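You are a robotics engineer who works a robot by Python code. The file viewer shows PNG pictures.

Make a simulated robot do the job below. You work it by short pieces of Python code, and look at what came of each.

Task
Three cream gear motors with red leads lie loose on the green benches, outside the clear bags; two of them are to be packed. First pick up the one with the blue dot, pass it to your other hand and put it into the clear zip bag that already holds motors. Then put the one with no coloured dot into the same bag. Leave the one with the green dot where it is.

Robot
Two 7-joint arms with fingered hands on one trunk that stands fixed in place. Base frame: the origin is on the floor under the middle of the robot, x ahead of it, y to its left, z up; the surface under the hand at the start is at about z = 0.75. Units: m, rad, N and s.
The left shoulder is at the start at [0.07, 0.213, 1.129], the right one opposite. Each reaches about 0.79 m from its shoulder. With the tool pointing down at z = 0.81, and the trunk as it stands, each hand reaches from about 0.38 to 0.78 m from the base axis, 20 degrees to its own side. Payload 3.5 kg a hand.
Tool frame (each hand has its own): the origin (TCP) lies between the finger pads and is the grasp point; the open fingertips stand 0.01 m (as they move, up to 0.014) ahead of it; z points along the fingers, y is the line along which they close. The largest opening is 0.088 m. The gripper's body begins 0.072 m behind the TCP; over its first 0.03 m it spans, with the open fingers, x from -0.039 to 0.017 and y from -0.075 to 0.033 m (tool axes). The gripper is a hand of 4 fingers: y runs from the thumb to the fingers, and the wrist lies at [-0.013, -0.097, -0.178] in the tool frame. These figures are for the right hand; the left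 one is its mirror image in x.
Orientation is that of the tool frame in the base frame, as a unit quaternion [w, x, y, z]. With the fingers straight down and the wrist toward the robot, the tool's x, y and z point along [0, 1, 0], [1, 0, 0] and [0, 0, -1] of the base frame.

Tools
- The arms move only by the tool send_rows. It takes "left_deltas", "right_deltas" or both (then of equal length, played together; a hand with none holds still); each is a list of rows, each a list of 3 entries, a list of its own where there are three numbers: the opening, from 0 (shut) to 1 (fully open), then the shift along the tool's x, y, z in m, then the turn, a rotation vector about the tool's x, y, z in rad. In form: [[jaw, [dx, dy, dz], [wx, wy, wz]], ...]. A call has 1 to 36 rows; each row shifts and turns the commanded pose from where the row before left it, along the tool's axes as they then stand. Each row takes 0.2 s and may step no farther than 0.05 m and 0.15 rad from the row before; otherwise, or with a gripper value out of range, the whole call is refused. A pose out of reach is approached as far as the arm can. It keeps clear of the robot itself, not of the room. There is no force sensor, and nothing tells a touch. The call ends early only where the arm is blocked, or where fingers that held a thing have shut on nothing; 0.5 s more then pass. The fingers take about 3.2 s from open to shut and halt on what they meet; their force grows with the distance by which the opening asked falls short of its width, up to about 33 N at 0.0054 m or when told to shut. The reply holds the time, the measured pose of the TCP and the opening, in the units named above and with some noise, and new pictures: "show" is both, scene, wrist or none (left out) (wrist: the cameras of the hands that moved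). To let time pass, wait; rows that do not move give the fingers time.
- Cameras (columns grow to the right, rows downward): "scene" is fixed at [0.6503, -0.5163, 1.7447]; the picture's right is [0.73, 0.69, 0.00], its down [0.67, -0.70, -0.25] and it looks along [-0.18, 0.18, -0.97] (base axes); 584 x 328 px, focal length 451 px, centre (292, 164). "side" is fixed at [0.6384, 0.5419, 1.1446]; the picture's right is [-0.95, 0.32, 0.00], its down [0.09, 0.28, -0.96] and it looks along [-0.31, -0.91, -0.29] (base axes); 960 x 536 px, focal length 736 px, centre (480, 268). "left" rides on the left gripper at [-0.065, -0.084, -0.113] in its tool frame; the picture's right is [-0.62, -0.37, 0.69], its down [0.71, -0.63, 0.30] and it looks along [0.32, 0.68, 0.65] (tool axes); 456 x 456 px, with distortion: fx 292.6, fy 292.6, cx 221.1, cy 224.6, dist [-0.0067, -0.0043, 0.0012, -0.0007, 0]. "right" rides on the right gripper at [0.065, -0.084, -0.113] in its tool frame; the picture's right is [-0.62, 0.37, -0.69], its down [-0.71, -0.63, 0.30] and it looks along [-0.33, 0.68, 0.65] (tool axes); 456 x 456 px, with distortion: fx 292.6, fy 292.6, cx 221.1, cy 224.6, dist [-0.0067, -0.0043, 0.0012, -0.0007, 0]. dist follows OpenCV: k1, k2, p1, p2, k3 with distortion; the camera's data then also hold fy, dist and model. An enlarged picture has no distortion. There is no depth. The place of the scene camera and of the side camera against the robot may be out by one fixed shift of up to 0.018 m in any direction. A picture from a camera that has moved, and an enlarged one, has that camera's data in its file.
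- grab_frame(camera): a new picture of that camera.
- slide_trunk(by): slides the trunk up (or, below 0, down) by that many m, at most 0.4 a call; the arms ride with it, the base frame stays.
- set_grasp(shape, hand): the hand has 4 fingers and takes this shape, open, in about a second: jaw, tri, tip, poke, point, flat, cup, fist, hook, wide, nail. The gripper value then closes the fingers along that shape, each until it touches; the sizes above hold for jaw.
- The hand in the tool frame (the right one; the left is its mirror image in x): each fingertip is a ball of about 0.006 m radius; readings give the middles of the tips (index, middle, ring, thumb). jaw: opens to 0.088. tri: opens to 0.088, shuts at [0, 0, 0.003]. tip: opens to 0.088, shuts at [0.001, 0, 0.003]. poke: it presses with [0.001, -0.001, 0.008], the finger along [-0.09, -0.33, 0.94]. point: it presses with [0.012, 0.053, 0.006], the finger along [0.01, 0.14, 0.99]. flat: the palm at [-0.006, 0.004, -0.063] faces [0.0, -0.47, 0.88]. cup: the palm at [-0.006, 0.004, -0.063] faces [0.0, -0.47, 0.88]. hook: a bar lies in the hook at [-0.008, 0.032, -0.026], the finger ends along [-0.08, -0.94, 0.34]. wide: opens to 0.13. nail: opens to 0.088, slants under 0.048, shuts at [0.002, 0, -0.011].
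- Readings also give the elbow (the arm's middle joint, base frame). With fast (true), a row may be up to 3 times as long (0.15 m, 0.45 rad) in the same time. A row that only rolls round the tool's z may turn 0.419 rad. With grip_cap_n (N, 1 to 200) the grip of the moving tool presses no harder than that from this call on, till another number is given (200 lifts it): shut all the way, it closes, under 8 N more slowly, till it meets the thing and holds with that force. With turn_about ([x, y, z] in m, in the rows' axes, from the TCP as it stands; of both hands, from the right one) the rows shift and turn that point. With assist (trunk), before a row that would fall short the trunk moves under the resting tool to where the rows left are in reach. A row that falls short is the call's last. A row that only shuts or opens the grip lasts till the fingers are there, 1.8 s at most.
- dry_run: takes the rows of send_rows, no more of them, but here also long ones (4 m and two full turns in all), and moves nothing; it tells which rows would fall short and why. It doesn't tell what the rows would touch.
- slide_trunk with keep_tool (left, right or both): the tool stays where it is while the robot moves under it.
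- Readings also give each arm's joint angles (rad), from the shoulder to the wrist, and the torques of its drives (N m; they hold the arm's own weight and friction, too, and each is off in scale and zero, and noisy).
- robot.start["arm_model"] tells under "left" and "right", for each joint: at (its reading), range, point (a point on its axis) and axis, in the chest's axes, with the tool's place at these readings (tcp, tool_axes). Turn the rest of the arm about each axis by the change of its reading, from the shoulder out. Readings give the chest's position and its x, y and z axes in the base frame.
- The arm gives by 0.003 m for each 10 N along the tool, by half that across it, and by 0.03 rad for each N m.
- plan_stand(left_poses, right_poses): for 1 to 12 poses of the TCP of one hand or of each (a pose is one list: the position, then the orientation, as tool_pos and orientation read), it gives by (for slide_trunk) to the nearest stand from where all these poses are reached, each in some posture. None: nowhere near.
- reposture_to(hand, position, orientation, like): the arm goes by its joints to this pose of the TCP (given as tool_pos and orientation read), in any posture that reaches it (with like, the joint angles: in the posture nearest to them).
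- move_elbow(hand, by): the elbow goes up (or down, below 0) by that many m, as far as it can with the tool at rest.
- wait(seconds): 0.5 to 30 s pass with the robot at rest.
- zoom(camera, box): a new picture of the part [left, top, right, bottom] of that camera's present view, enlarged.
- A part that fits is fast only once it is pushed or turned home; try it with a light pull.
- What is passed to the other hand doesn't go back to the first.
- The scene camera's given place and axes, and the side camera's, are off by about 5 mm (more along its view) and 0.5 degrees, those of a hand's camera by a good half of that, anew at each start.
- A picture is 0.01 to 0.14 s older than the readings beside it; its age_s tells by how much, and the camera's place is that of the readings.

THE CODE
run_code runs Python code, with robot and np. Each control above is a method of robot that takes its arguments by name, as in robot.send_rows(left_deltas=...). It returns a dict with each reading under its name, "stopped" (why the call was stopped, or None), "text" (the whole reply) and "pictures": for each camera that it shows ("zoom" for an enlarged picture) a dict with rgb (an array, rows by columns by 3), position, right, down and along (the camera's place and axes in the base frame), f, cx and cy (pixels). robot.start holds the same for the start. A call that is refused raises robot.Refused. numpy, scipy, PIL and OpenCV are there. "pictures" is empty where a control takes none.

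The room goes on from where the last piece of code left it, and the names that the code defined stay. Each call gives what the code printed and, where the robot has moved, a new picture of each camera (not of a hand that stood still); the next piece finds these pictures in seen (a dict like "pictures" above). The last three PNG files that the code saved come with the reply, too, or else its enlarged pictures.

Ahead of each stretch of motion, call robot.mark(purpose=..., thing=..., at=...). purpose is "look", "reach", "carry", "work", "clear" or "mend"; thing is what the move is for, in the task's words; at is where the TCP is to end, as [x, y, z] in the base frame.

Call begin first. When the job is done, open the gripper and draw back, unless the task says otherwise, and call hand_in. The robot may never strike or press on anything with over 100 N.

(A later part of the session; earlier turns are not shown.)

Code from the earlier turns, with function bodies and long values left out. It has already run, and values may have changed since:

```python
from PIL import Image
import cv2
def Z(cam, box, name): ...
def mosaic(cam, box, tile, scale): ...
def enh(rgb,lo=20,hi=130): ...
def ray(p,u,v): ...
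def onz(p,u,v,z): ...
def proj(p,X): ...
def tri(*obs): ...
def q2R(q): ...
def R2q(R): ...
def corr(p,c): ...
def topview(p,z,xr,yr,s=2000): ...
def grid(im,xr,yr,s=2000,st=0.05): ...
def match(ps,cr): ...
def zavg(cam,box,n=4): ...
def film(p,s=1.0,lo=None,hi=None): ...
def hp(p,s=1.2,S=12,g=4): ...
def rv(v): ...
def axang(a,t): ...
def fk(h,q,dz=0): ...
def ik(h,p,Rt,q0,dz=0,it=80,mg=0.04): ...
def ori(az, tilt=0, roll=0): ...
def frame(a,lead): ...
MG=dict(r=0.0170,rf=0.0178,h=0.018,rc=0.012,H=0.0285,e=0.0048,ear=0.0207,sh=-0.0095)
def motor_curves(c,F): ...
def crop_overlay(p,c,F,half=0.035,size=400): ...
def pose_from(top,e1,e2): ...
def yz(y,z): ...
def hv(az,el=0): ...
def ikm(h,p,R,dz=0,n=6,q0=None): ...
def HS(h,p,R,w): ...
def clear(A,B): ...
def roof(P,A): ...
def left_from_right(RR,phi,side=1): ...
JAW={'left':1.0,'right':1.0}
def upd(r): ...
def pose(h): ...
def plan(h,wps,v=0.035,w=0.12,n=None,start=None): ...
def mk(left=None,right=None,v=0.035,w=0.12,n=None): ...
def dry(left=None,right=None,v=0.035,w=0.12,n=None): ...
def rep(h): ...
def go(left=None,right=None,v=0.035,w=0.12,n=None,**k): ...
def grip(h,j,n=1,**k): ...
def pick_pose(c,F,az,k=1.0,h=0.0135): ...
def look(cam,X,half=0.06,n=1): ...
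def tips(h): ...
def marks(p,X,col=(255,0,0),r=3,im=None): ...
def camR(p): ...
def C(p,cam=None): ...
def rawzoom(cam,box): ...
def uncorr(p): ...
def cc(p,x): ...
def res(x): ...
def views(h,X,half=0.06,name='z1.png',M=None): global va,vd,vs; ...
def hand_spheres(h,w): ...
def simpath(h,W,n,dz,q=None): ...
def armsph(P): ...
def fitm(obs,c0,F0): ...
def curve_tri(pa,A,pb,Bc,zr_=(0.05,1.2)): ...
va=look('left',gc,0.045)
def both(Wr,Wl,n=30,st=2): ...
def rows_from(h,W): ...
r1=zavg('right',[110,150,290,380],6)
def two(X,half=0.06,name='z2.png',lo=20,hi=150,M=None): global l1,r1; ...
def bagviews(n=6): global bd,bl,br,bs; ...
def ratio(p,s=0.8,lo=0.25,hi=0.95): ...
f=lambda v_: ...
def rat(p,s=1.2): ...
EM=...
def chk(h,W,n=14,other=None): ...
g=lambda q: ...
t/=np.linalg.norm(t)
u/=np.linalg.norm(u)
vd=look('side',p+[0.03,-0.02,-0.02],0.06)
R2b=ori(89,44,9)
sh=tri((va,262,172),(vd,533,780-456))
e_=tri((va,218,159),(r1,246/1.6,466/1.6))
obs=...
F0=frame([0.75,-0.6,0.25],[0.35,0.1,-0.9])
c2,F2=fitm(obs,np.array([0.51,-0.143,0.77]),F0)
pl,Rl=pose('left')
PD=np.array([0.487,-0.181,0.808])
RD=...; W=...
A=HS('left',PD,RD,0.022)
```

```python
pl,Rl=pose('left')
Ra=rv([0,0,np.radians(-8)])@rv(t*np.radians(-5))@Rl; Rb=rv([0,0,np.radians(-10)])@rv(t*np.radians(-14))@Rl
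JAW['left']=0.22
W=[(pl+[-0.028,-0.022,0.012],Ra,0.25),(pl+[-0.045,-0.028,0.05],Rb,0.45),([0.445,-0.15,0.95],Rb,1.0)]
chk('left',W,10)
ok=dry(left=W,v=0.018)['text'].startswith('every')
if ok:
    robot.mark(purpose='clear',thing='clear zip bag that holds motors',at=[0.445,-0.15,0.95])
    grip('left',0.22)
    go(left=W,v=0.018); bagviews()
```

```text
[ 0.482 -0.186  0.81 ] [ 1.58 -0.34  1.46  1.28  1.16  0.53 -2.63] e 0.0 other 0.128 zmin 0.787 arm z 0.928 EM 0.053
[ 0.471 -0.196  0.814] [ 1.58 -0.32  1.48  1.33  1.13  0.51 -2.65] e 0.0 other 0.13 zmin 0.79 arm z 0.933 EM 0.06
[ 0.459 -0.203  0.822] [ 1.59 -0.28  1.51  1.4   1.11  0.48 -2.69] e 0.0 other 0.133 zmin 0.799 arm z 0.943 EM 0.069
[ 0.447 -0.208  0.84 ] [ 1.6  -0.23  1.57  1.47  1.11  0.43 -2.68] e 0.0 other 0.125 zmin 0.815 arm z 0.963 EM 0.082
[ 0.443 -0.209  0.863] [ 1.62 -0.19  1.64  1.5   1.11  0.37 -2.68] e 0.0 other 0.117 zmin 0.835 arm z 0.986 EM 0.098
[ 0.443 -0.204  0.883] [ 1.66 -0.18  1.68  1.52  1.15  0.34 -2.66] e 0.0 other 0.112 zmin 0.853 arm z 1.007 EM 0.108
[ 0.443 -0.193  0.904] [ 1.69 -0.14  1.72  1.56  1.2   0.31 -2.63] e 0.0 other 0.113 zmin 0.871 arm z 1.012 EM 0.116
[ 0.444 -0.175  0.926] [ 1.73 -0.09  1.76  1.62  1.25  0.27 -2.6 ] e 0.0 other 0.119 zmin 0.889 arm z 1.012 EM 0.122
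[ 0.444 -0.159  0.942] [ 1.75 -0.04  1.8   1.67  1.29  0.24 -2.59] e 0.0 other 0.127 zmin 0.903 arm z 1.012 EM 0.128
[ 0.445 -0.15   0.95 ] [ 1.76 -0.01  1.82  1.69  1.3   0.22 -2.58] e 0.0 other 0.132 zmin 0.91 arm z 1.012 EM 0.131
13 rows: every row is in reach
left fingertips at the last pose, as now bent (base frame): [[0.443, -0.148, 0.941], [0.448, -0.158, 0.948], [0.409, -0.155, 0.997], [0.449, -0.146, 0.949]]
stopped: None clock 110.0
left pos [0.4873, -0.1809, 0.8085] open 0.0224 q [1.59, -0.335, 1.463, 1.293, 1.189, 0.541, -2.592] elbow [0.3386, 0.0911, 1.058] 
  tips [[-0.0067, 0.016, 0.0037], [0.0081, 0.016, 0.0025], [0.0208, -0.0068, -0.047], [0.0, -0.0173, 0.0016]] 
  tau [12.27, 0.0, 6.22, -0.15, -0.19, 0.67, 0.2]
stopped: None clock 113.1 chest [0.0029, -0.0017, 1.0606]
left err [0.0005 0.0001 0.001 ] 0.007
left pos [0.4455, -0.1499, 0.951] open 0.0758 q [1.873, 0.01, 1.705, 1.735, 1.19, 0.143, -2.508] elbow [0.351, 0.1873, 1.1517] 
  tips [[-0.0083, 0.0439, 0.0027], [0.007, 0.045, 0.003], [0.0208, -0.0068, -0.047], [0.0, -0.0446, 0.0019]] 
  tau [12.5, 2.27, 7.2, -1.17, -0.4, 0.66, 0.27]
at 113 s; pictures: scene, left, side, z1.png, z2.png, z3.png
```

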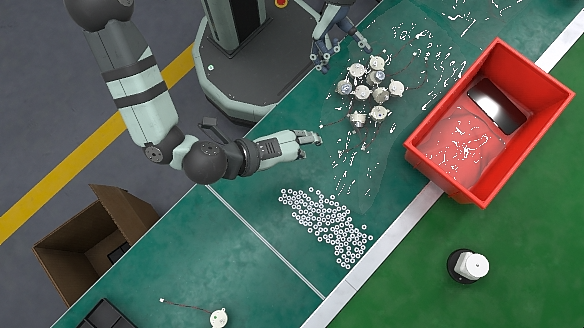

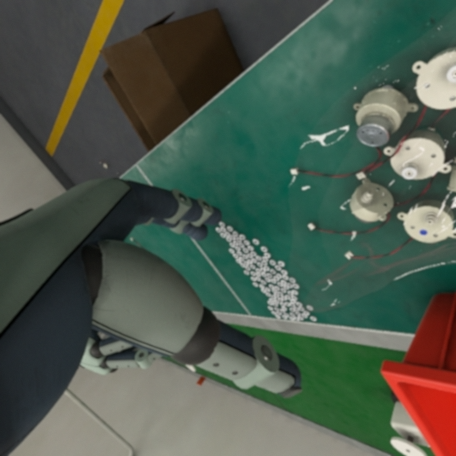

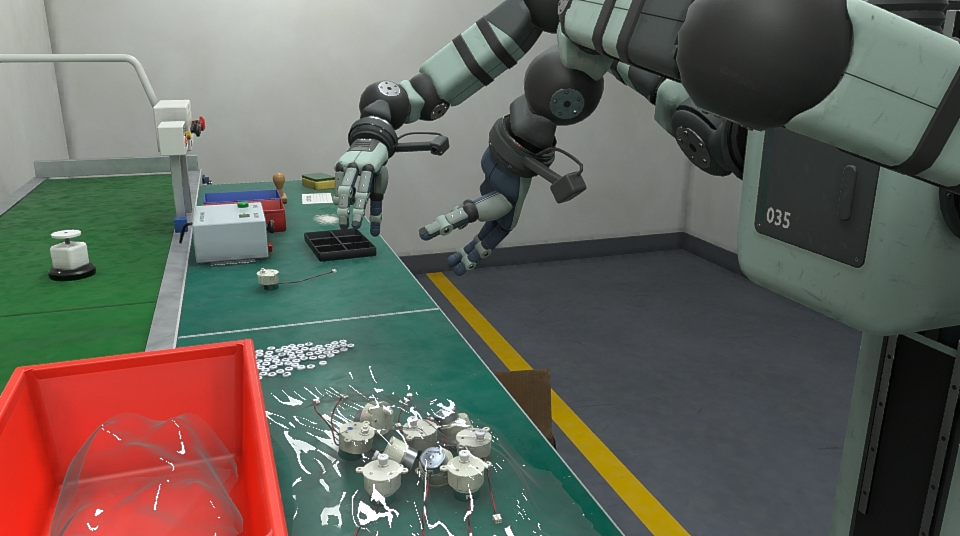

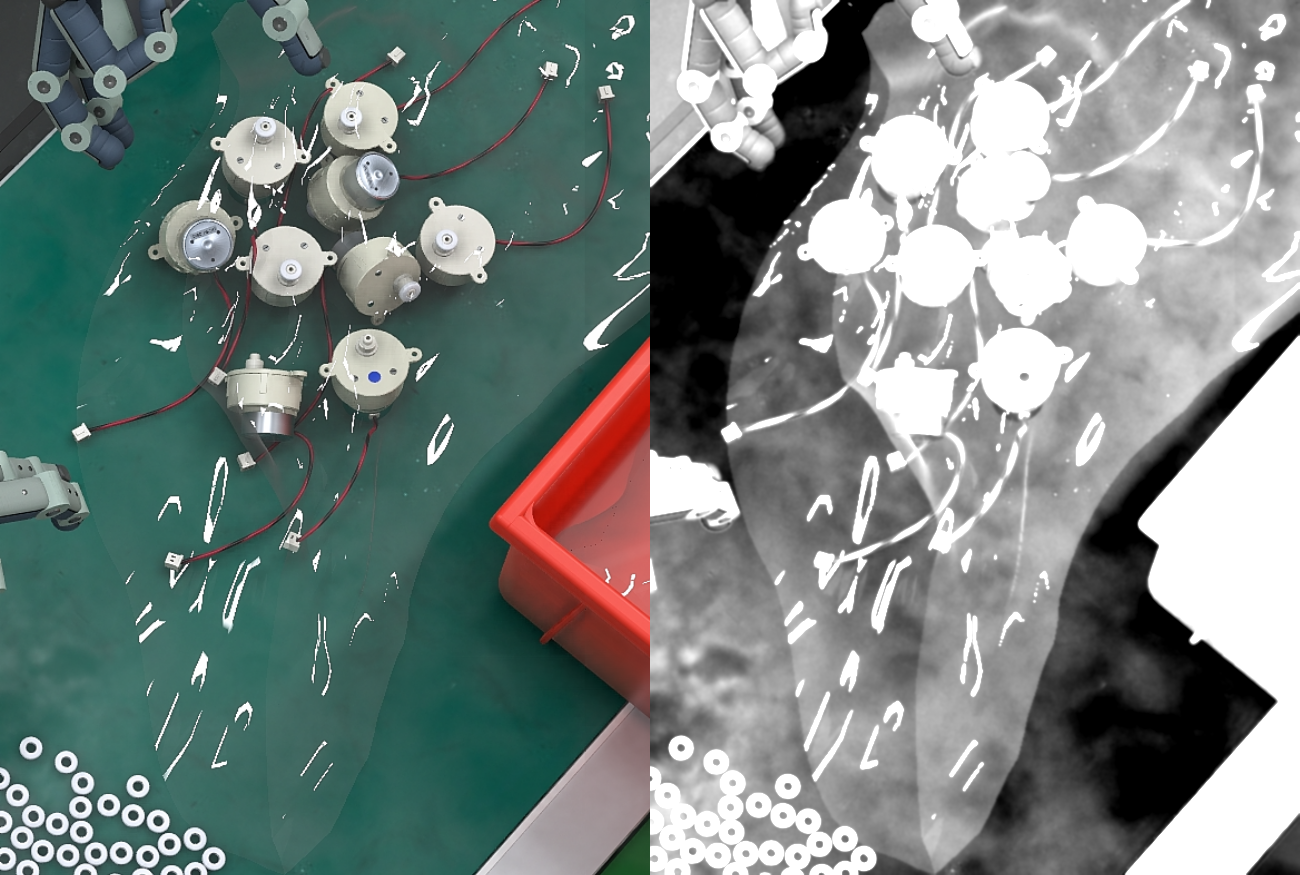

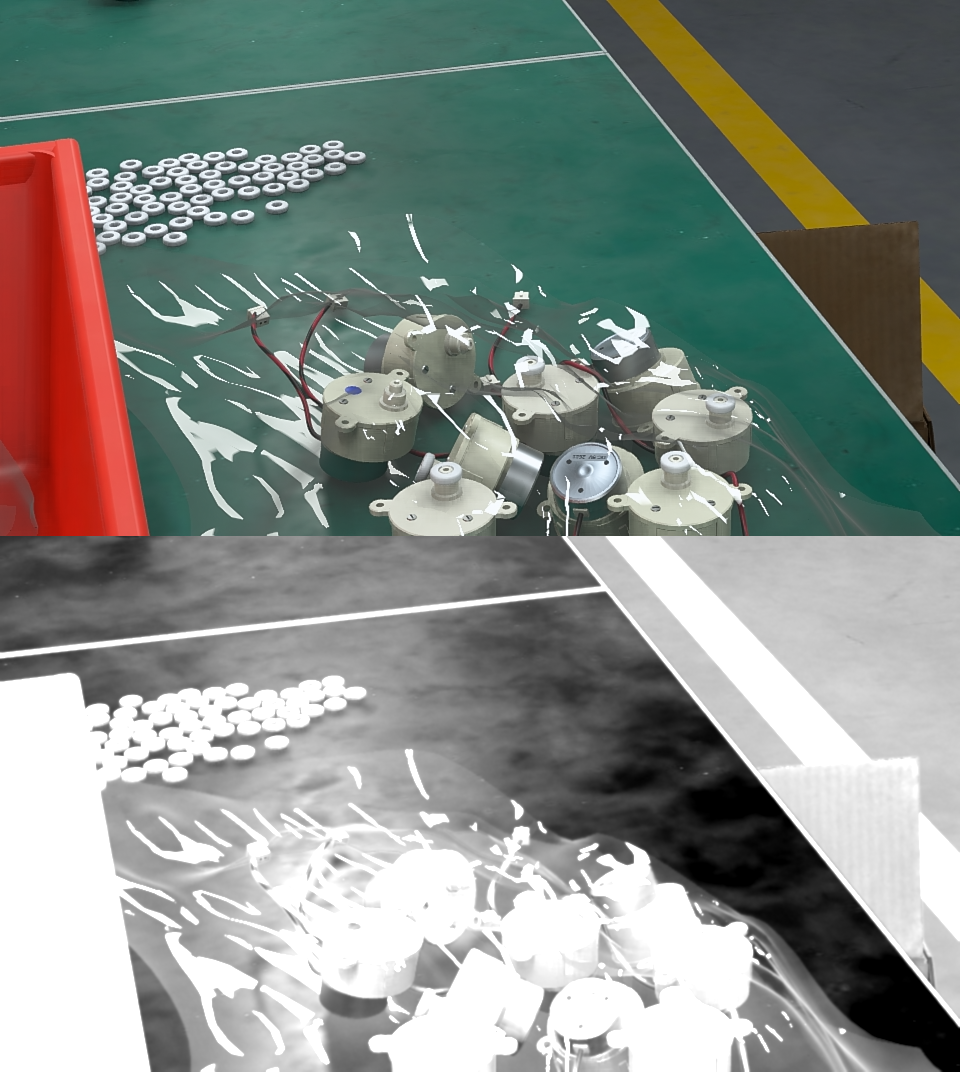

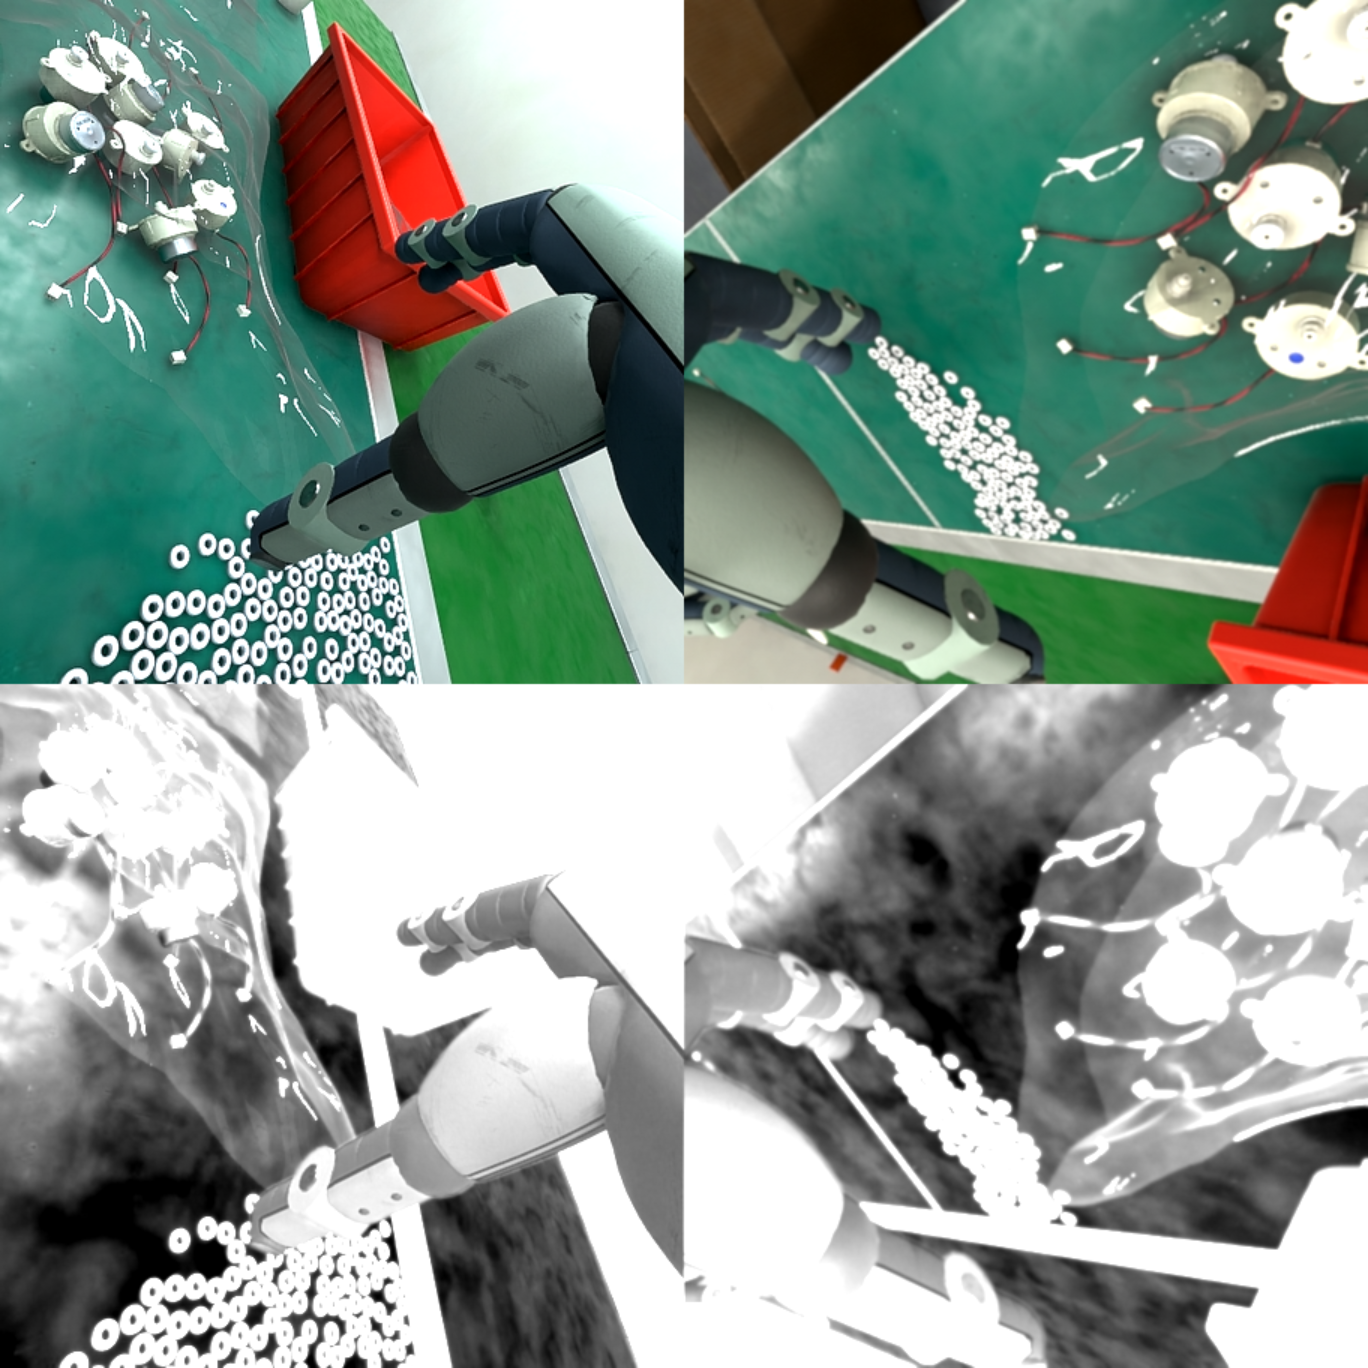

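```python
lipl=[((u-684)/1.5,(v-684)/1.5) for u,v in [(1165,830),(1140,880),(1105,935),(1085,975),(1080,1020),(1088,1060),(1105,1085),(1100,1120),(1065,1165)]]
e9=curve_tri(bs,[(183,300),(190,360),(215,400),(240,440),(262,480),(278,520),(272,580),(266,650)],bl,lipl,(0.9,1.1)); print(e9)
X=np.array([0.517,-0.16,0.77]); va=look('left',X,0.05); vs=look('scene',X,0.05); vd=look('side',X,0.05); vr=look('right',X,0.05)
im=np.zeros((992,1496,3),np.uint8); im[:456,:456]=va['rgb']; im[:328,456:1040]=vs['rgb']; im[456:,:960]=vd['rgb']; im[:456,1040:]=vr['rgb']; Image.fromarray(im).save('z1.png')
```

```text
[[ 0.4664 -0.1615  0.8025  0.1448]
 [ 0.4893 -0.1836  0.8097  0.1619]
 [ 0.511  -0.1923  0.8159  0.1339]
 [ 0.5311 -0.1978  0.8133  0.141 ]
 [ 0.5501 -0.2041  0.8102  0.1054]
 [ 0.5702 -0.2228  0.84    2.4058]
 [ 0.582  -0.2298  0.7911  0.1497]
 [ 0.5998 -0.2487  0.7651  0.0917]]
at 113 s; pictures: z1.png
```

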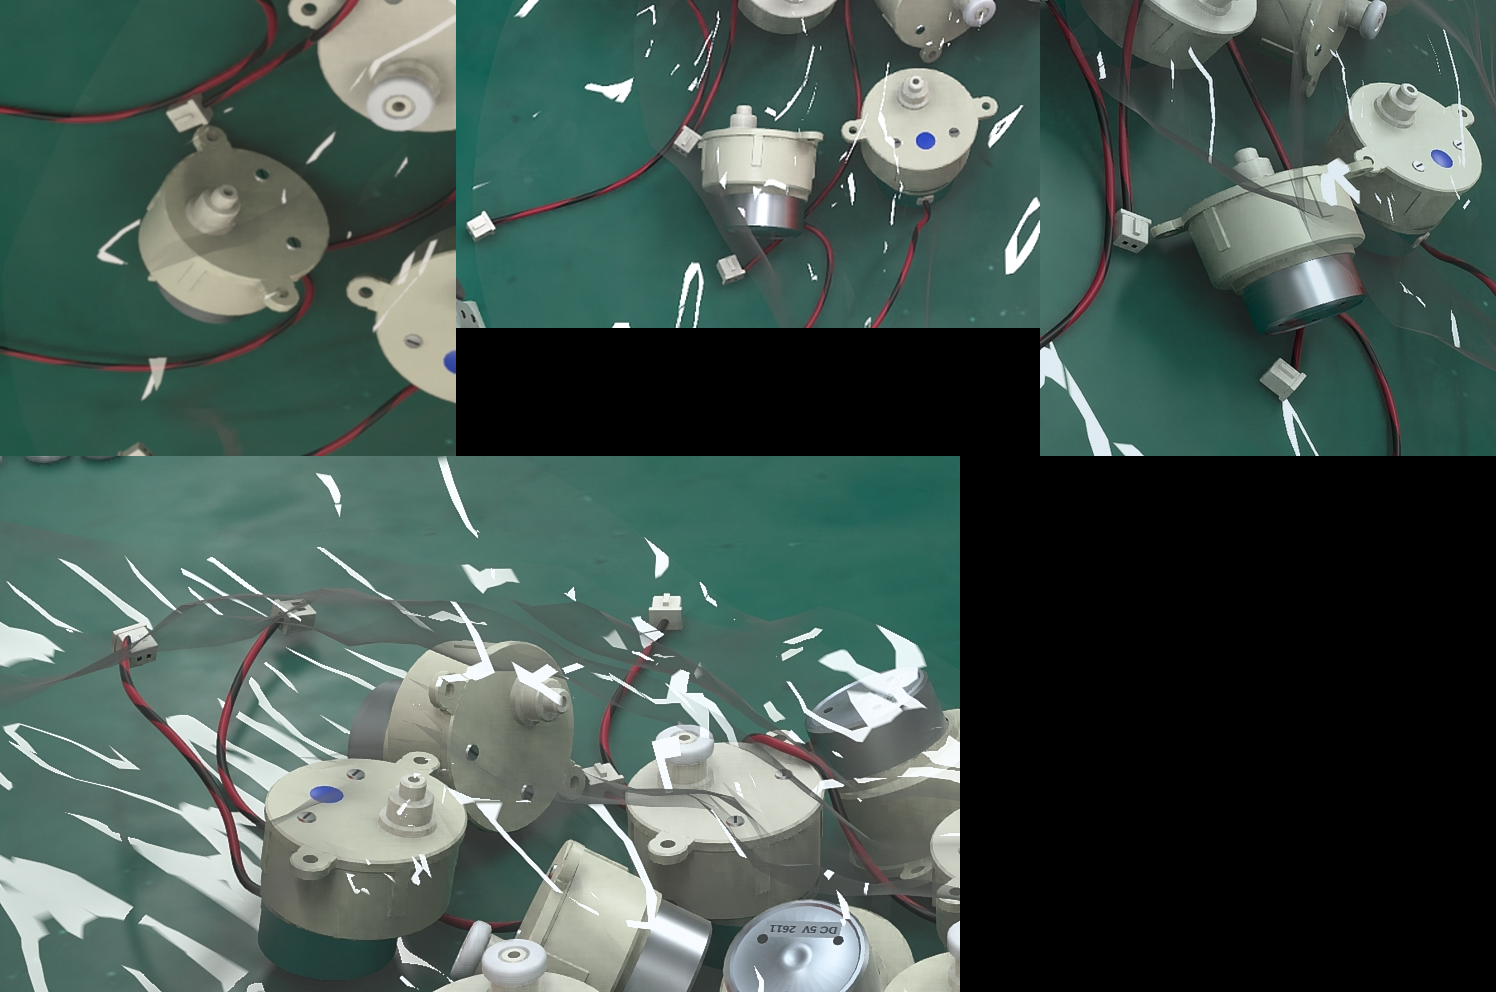

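```python
obs=[(va,(MG['sh'],0,-0.008),228,194),(vd,(MG['sh'],0,-0.008),561,704-456),(vs,(MG['sh'],0,-0.008),745-456,108),(va,(0,-MG['ear'],0.00075),211,138),(vr,(0,-MG['ear'],0.00075),1168-1040,230),(vd,(0,-MG['ear'],0.00075),573,781-456),(va,(0,MG['ear'],0.00075),282,294),(vd,(0,MG['ear'],0.00075),446,690-456),(vr,(MG['e'],0,MG['H']),1315-1040,313),(vs,(MG['e'],0,MG['H']),764-456,232)]
c2,F2=fitm(obs,c2,F2); print(c2,F2,'centre',c2+F2[:,2]*0.012)
def plan_view(extra=(),name='z1.png'):
    xr,yr=(0.41,0.64),(-0.28,-0.02); s_=4000
    im=grid(topview(bs,0.778,xr,yr,s_),xr,yr,s_,0.02)
    f=lambda X:(int((yr[1]-X[1])*s_),int((xr[1]-X[0])*s_))
    for cv in motor_curves(c2,F2):
        for X in cv: cv2.circle(im,f(X),1,(255,0,255),-1)
    for X in extra: cv2.circle(im,f(X),4,(255,0,0),-1)
    Image.fromarray(im).save(name)
plan_view(e9[[0,1,2,3,4,6,7],:3])
```

```text
res [ 0.0004 -0.0001  0.0006 -0.0016 -0.0017 -0.      0.001   0.0007 -0.0002  0.0003 -0.0007  0.0001  0.0016  0.0004  0.      0.     -0.0002  0.0003 -0.0011
  0.0002]
[ 0.5131 -0.1526  0.7715] [[ 0.5228  0.6015  0.604 ]
 [ 0.5298  0.3258 -0.7831]
 [-0.6678  0.7294 -0.1483]] centre [ 0.5204 -0.162   0.7697]
at 113 s; pictures: z1.png
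```

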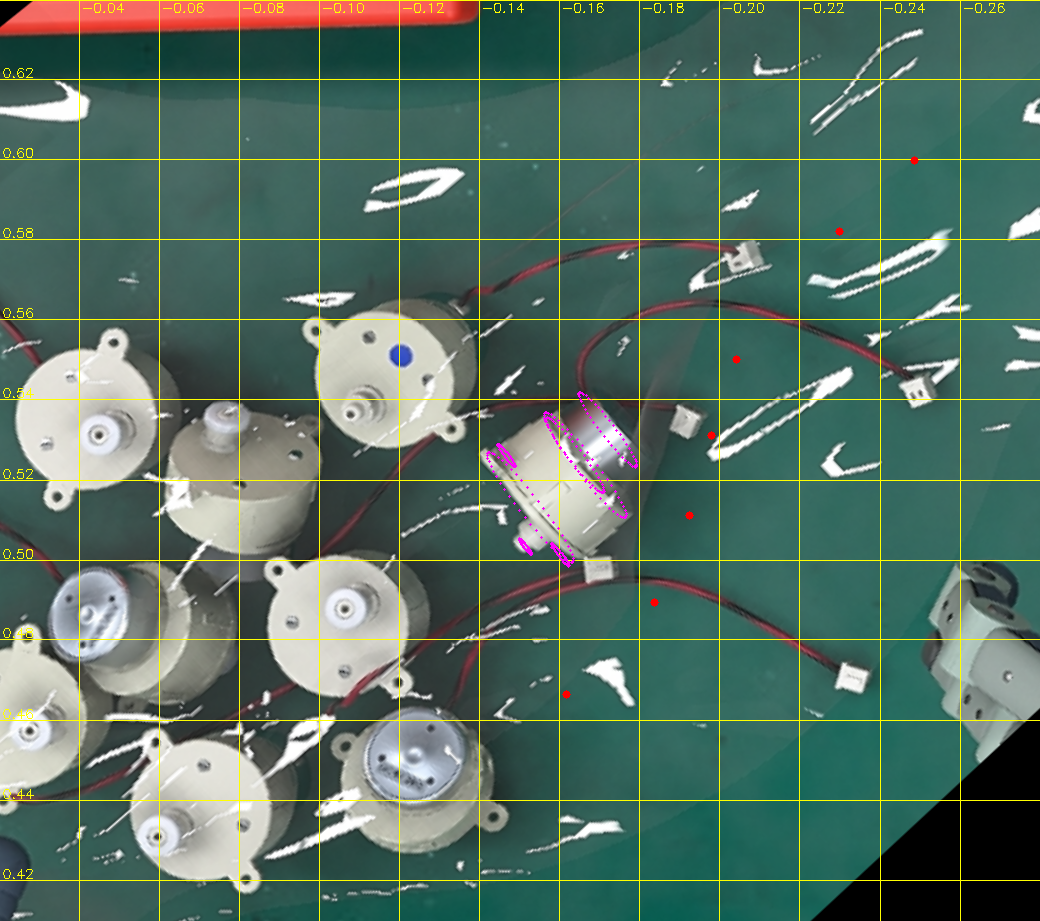

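```python
d_=hv(75); r_=hv(-15)
zP=hv(75,-31); yP=r_*np.cos(np.radians(12))+hv(75,59)*np.sin(np.radians(12)); RN=yz(yP,zP)
tipmid=np.array([0.5166,-0.1806,0.7695]); TC=tipmid-zP*0.003
W=[(TC-zP*0.085+[0,0,0.01],RN,0.15),(TC-d_*0.035+[0,0,0.008],RN,0.15),(TC-d_*0.008,RN,0.15)]
chk('right',W+[(TC+d_*0.04,RN,0.15)],12)
A=HS('right',TC,RN,0.013); print('zmin',(A[:,2]-A[:,3]).min(),clear(HS('right',TC+d_*0.04,RN,0.013),EM))
dry(right=W+[(TC+d_*0.04,RN,0.15)],v=0.02,w=0.11)
```

```text
[ 0.492 -0.351  0.931] [ 2.55  0.85 -0.3   1.5  -0.84 -0.82 -1.13] e 0.0 other 0.135 zmin 0.905 arm z 1.012 EM 0.237
[ 0.492 -0.348  0.928] [ 2.55  0.89 -0.28  1.51 -0.82 -0.8  -1.05] e 0.0 other 0.138 zmin 0.901 arm z 1.01 EM 0.239
[ 0.492 -0.341  0.921] [ 2.55  0.94 -0.26  1.56 -0.78 -0.73 -0.96] e 0.0 other 0.14 zmin 0.893 arm z 0.992 EM 0.236
[ 0.492 -0.331  0.91 ] [ 2.54  0.98 -0.25  1.62 -0.75 -0.64 -0.87] e 0.0 other 0.139 zmin 0.881 arm z 0.97 EM 0.227
[ 0.493 -0.317  0.895] [ 2.51  1.02 -0.22  1.69 -0.71 -0.54 -0.8 ] e 0.0 other 0.137 zmin 0.868 arm z 0.945 EM 0.209
[ 0.494 -0.301  0.878] [ 2.45  1.06 -0.17  1.76 -0.69 -0.41 -0.74] e 0.0 other 0.131 zmin 0.852 arm z 0.919 EM 0.182
[ 0.495 -0.283  0.858] [ 2.35  1.1  -0.09  1.82 -0.67 -0.28 -0.67] e 0.0 other 0.12 zmin 0.835 arm z 0.891 EM 0.152
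[ 0.496 -0.263  0.836] [ 2.19  1.13  0.03  1.87 -0.67 -0.13 -0.6 ] e 0.0 other 0.1 zmin 0.817 arm z 0.862 EM 0.121
[ 0.5   -0.24   0.804] [ 1.93  1.08  0.2   1.85 -0.74 -0.01 -0.58] e 0.0 other 0.082 zmin 0.787 arm z 0.828 EM 0.087
[ 0.512 -0.199  0.772] [ 1.71  0.95  0.34  1.8  -0.81  0.11 -0.59] e 0.0 other 0.062 zmin 0.756 arm z 0.796 EM 0.047
[ 0.522 -0.162  0.771] [ 1.67  0.86  0.4   1.8  -0.8   0.21 -0.58] e 0.0 other 0.039 zmin 0.755 arm z 0.795 EM 0.019
[ 0.526 -0.144  0.771] [ 1.66  0.81  0.43  1.8  -0.79  0.25 -0.57] e 0.0 other 0.029 zmin 0.755 arm z 0.795 EM 0.007
zmin 0.758939417745464 0.020432101758779717
21 rows: every row is in reach
right fingertips at the last pose, as now bent (base frame): [[0.574, -0.146, 0.783], [0.576, -0.153, 0.771], [0.511, -0.193, 0.775], [0.478, -0.136, 0.76]]
at 113 s; pictures: scene, side
```

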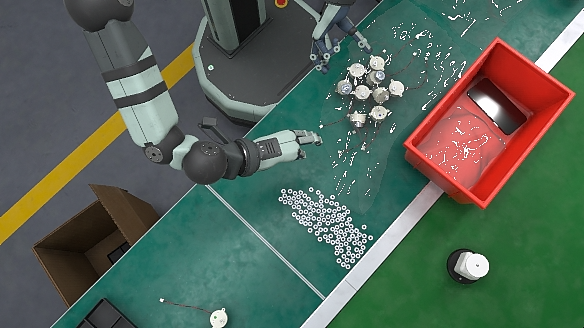

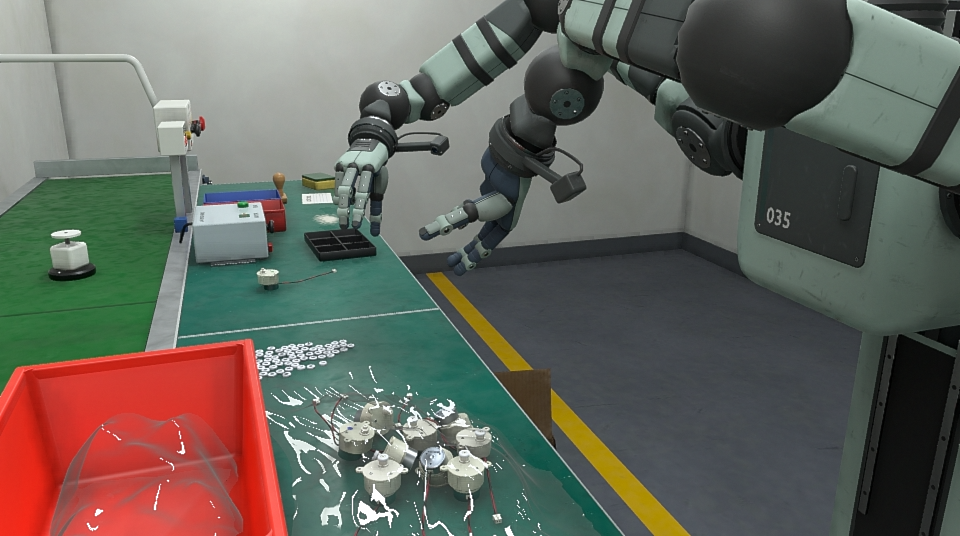

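```python
robot.mark(purpose='mend',thing='gear motor with no coloured dot, rolled toward the mouth: push it deeper into the bag',at=[float(x) for x in TC+d_*0.038])
go(right=W,v=0.02,w=0.11)
def four(X,half=0.06,name='z1.png'):
    global va,vs,vd,vr
    va=look('left',X,half); vs=look('scene',X,half); vd=look('side',X,half); vr=look('right',X,half)
    im=np.zeros((992,1496,3),np.uint8); im[:456,:456]=va['rgb']; im[:328,456:1040]=vs['rgb']; im[456:,:960]=vd['rgb']; im[:456,1040:]=vr['rgb']; Image.fromarray(im).save(name)
four(np.array([0.52,-0.15,0.77])); print(tips('right'))
```

```text
stopped: None clock 118.2 chest [0.003, -0.0014, 1.0606]
right err [ 0.0005 -0.0003 -0.002 ] 0.008
right pos [0.5144, -0.1911, 0.769] open 0.015 q [1.717, 0.901, 0.309, 1.806, -0.848, 0.15, -0.585] elbow [0.2607, -0.4362, 1.0605] 
  tips [[0.0076, 0.0113, 0.0027], [-0.0079, 0.0134, 0.0036], [-0.0208, -0.0066, -0.0461], [-0.0002, -0.0135, 0.0025]] 
  tau [10.97, -0.67, 3.67, 0.27, -1.3, 0.02, -0.02]
[[ 0.5254 -0.1863  0.776 ]
 [ 0.5288 -0.1944  0.7629]
 [ 0.4995 -0.2396  0.7744]
 [ 0.5018 -0.1872  0.7651]]
at 119 s; pictures: scene, right, left, side, z1.png
```

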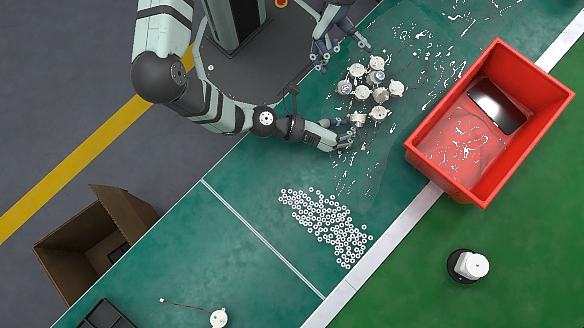

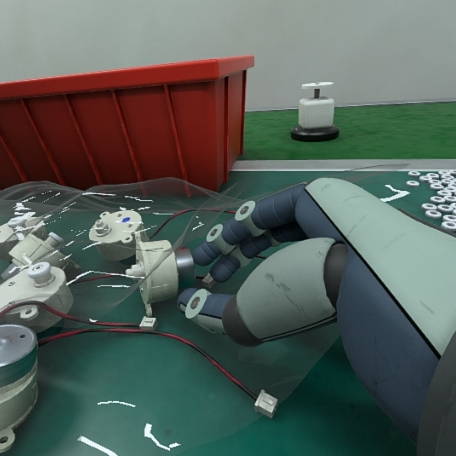

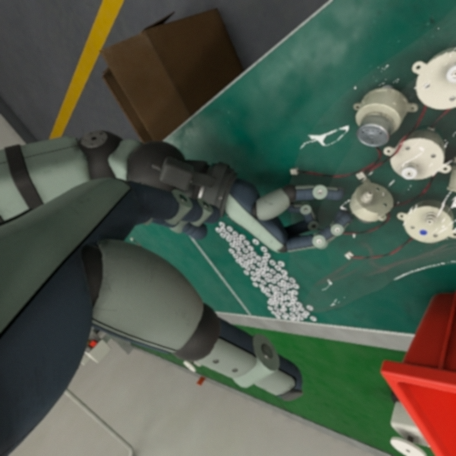

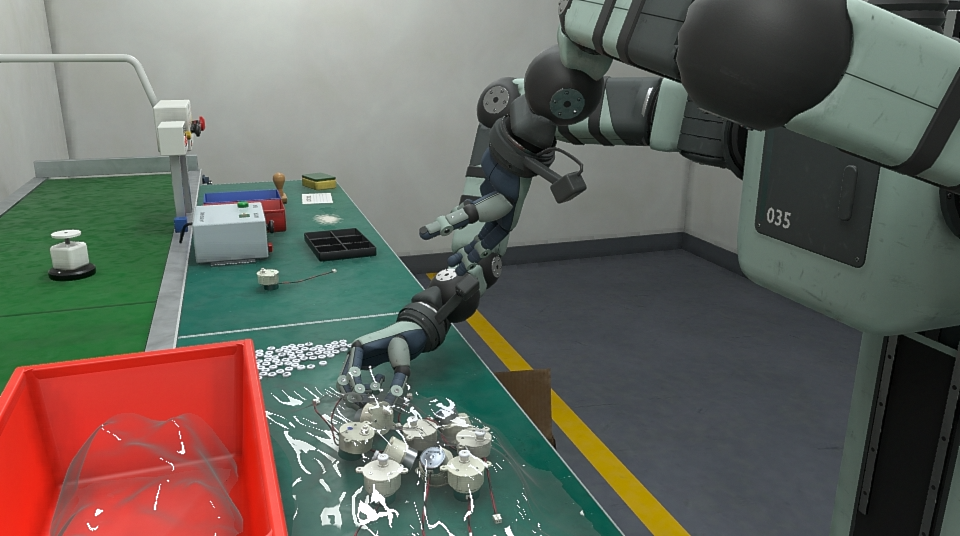

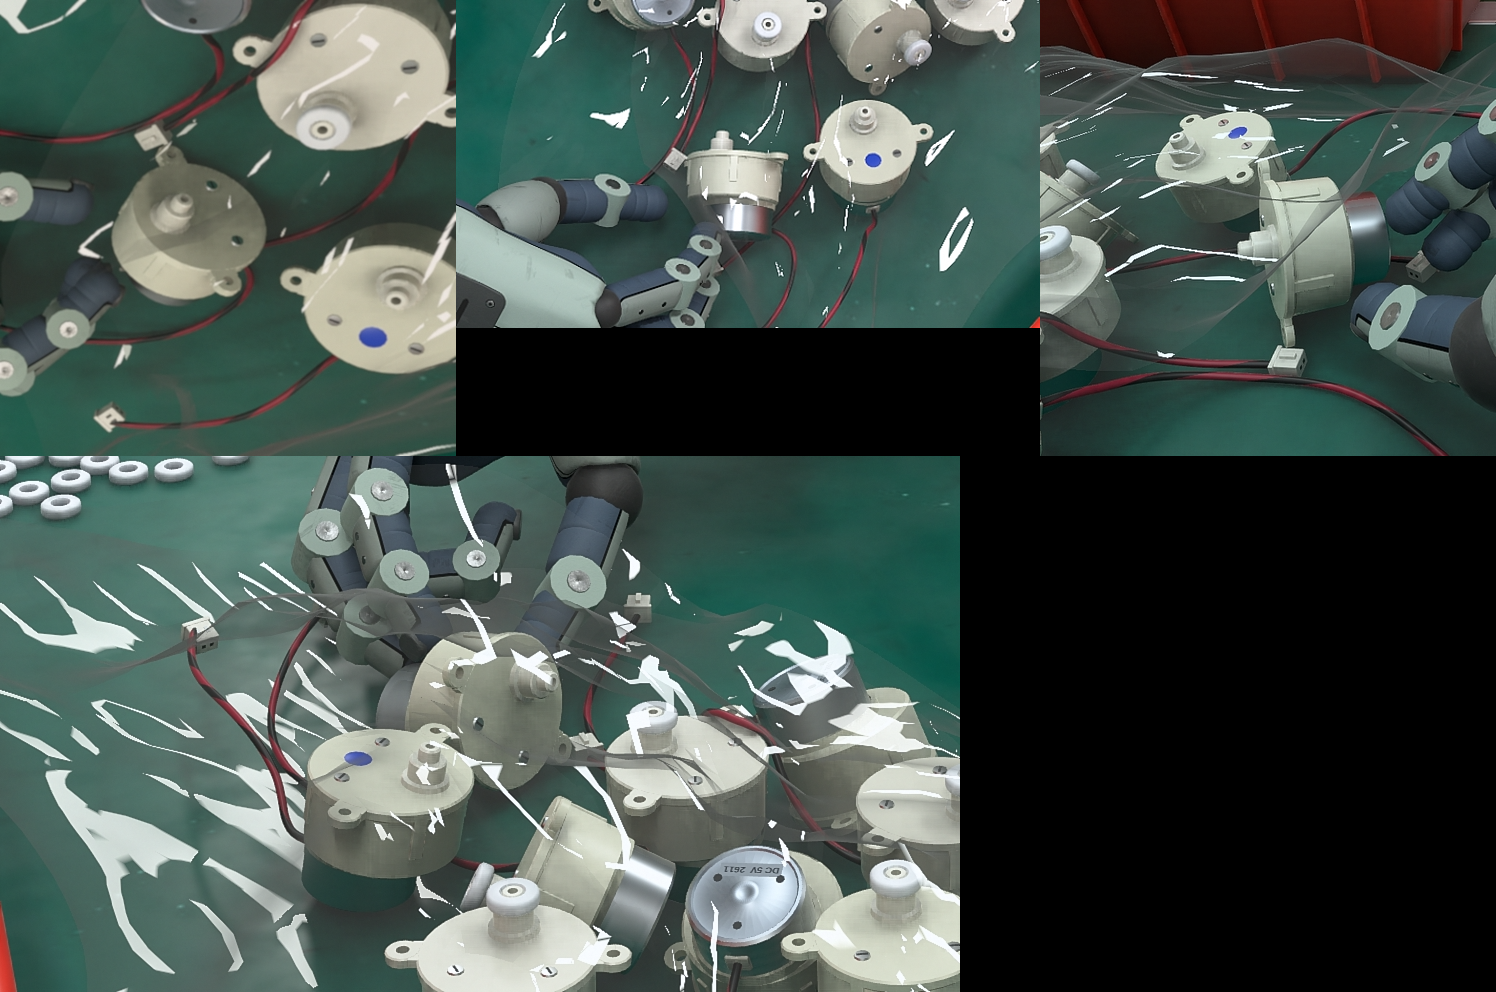

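```python
print(pose('right')); print(tips('right')); print(TC, d_, zP)
import inspect
four(np.array([0.525,-0.15,0.77]))
```

```text
(array([ 0.5144, -0.1911,  0.769 ]), array([[-0.072 ,  0.9736,  0.2167],
       [ 0.5451, -0.1435,  0.826 ],
       [ 0.8353,  0.1776, -0.5204]]))
[[ 0.5254 -0.1863  0.776 ]
 [ 0.5288 -0.1944  0.7629]
 [ 0.4995 -0.2396  0.7744]
 [ 0.5018 -0.1872  0.7651]]
[ 0.5159 -0.1831  0.771 ] [0.2588 0.9659 0.    ] [ 0.2219  0.828  -0.515 ]
at 119 s; pictures: z1.png
```

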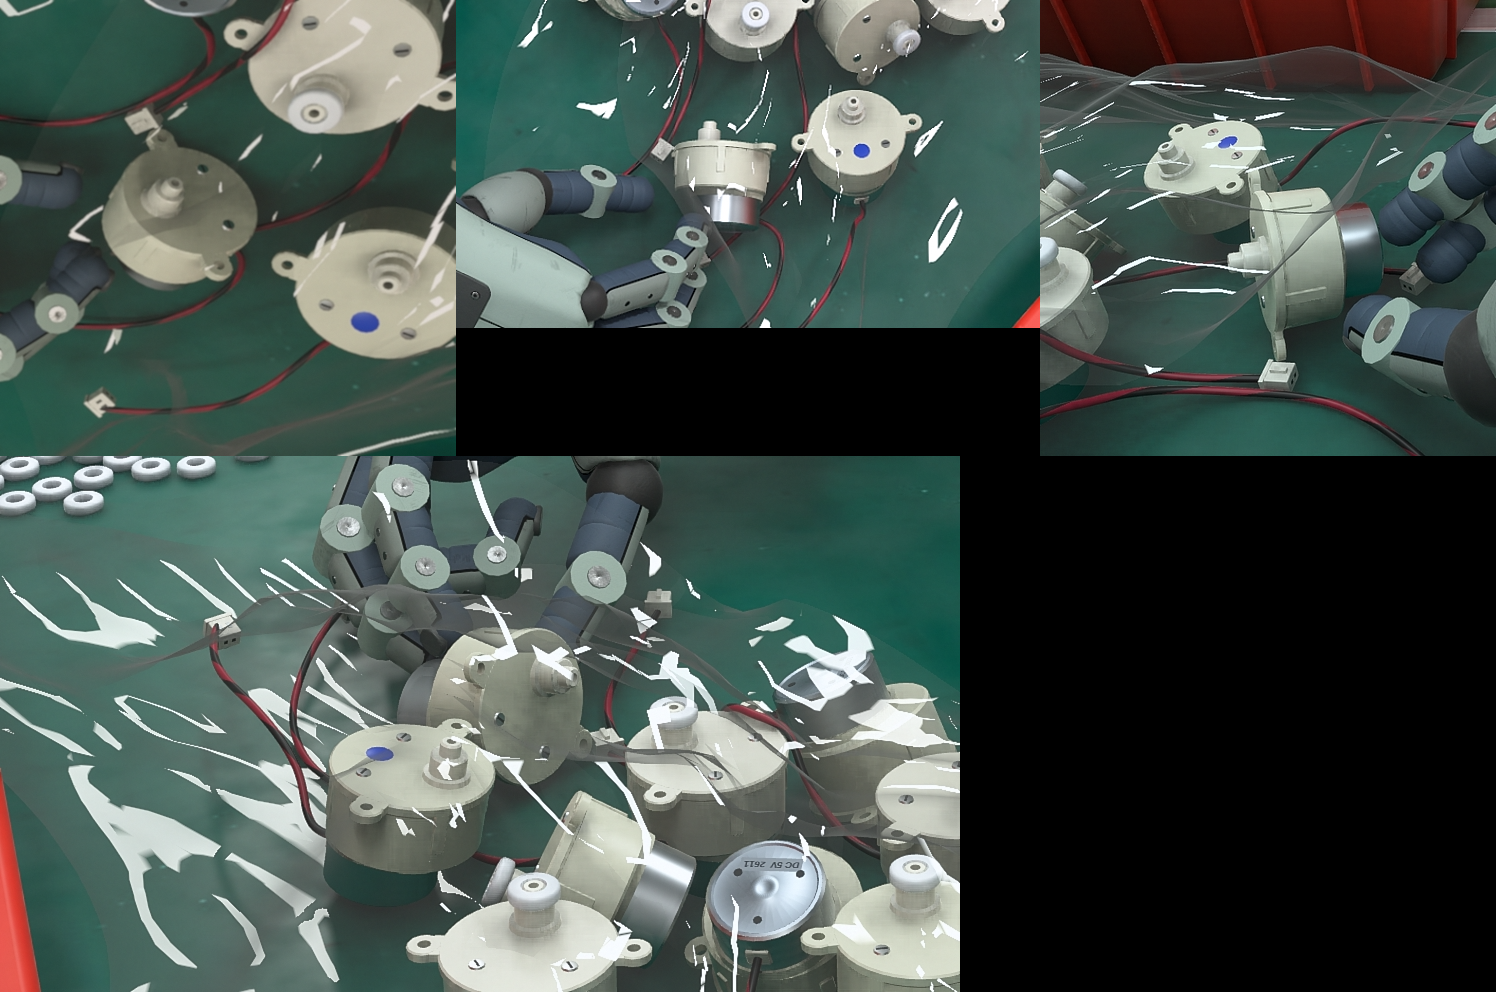

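```python
r=go(right=[(TC+d_*0.02,RN)],v=0.008)
four(np.array([0.525,-0.135,0.77]))
```

```text
stopped: None clock 120.4 chest [0.003, -0.0013, 1.0606]
right err [0.0004 0.0003 0.0007] 0.003
right pos [0.5215, -0.1635, 0.7717] open 0.015 q [1.693, 0.84, 0.353, 1.82, -0.84, 0.229, -0.579] elbow [0.2747, -0.4247, 1.059] 
  tips [[0.0076, 0.0113, 0.0027], [-0.0079, 0.0134, 0.0036], [-0.0208, -0.0066, -0.0461], [-0.0002, -0.0135, 0.0025]] 
  tau [11.23, -1.28, 4.17, 0.1, -1.32, -0.07, 0.04]
at 121 s; pictures: scene, right, side, z1.png
```

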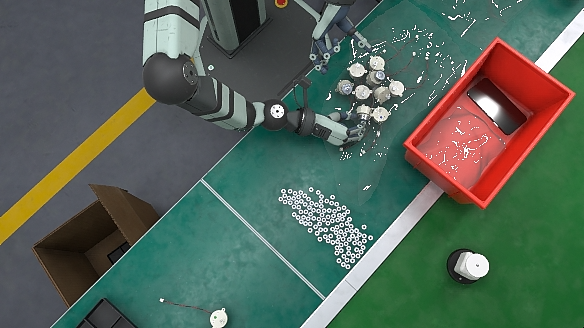

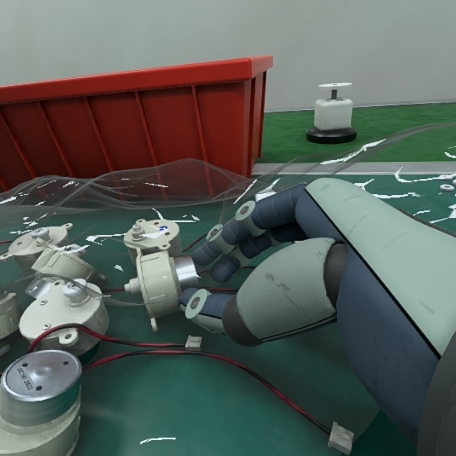

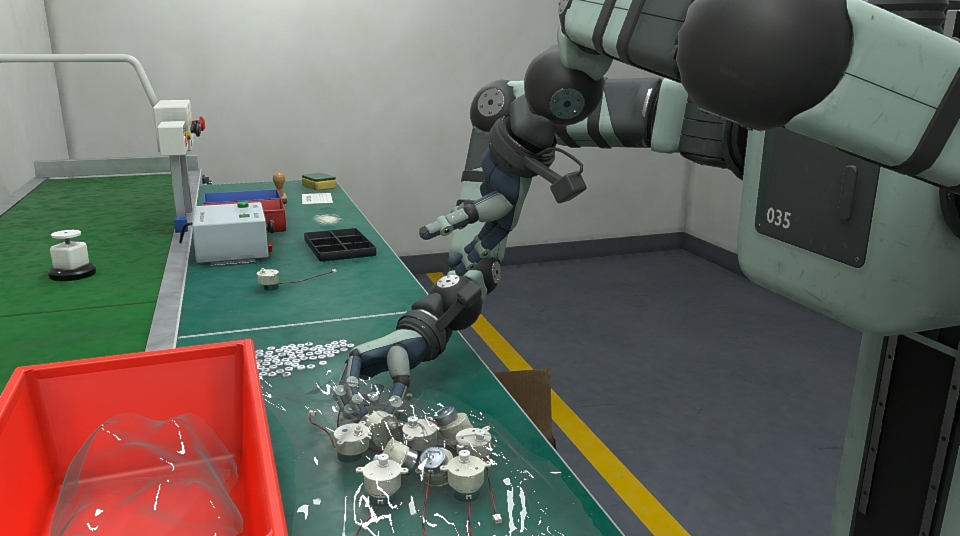

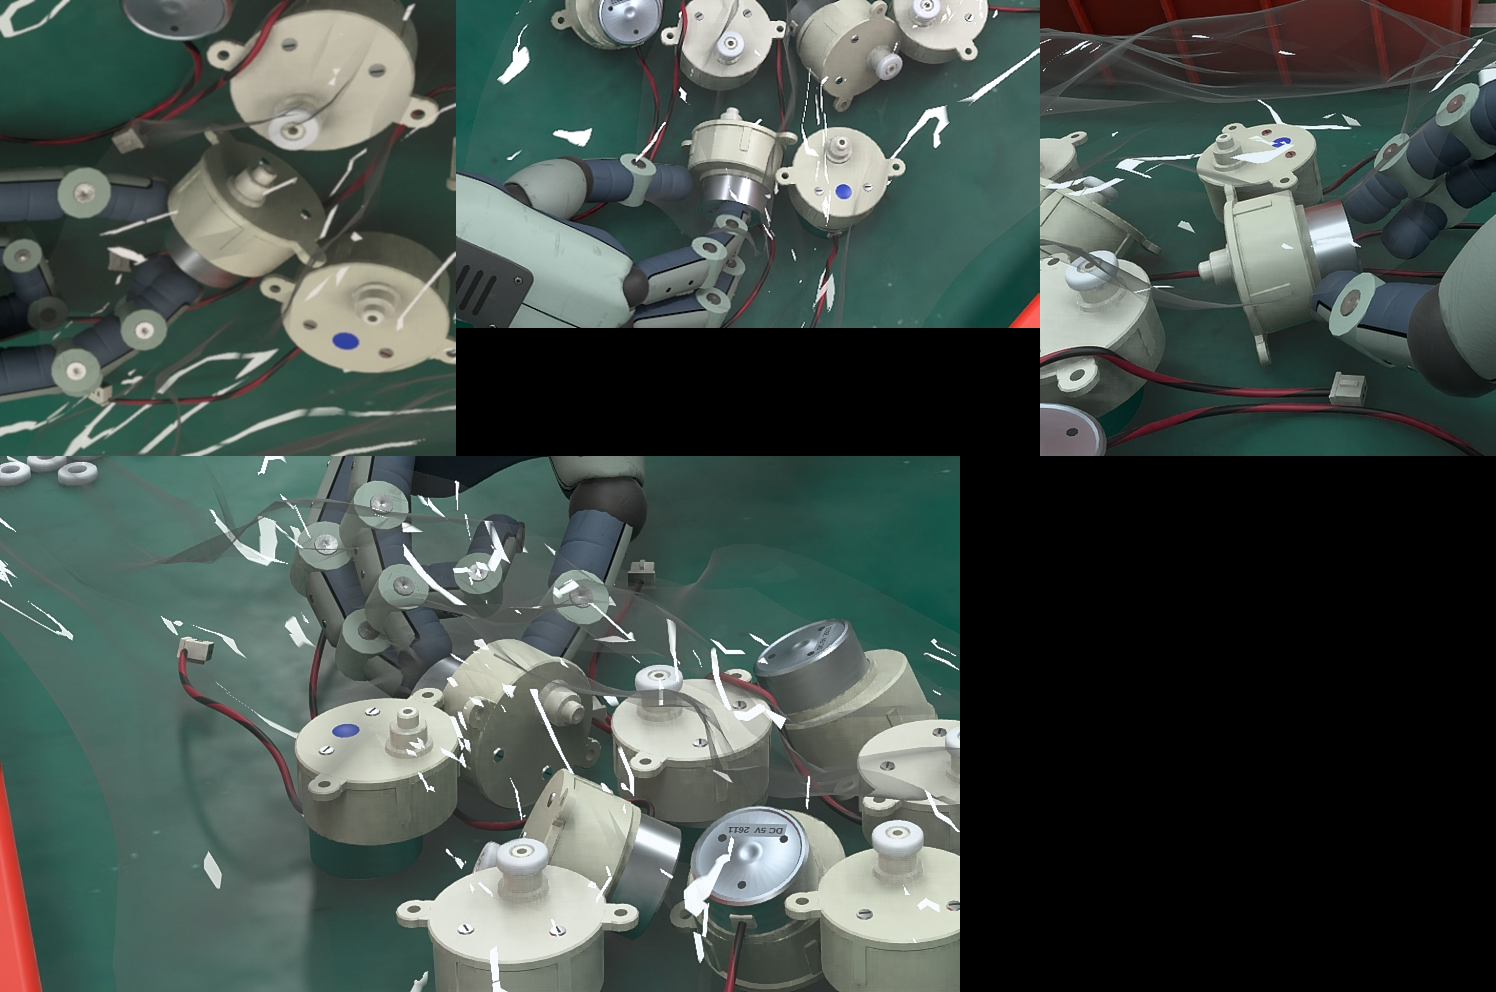

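```python
bagviews()
```

```text
at 125 s; pictures: z1.png, z2.png, z3.png
```

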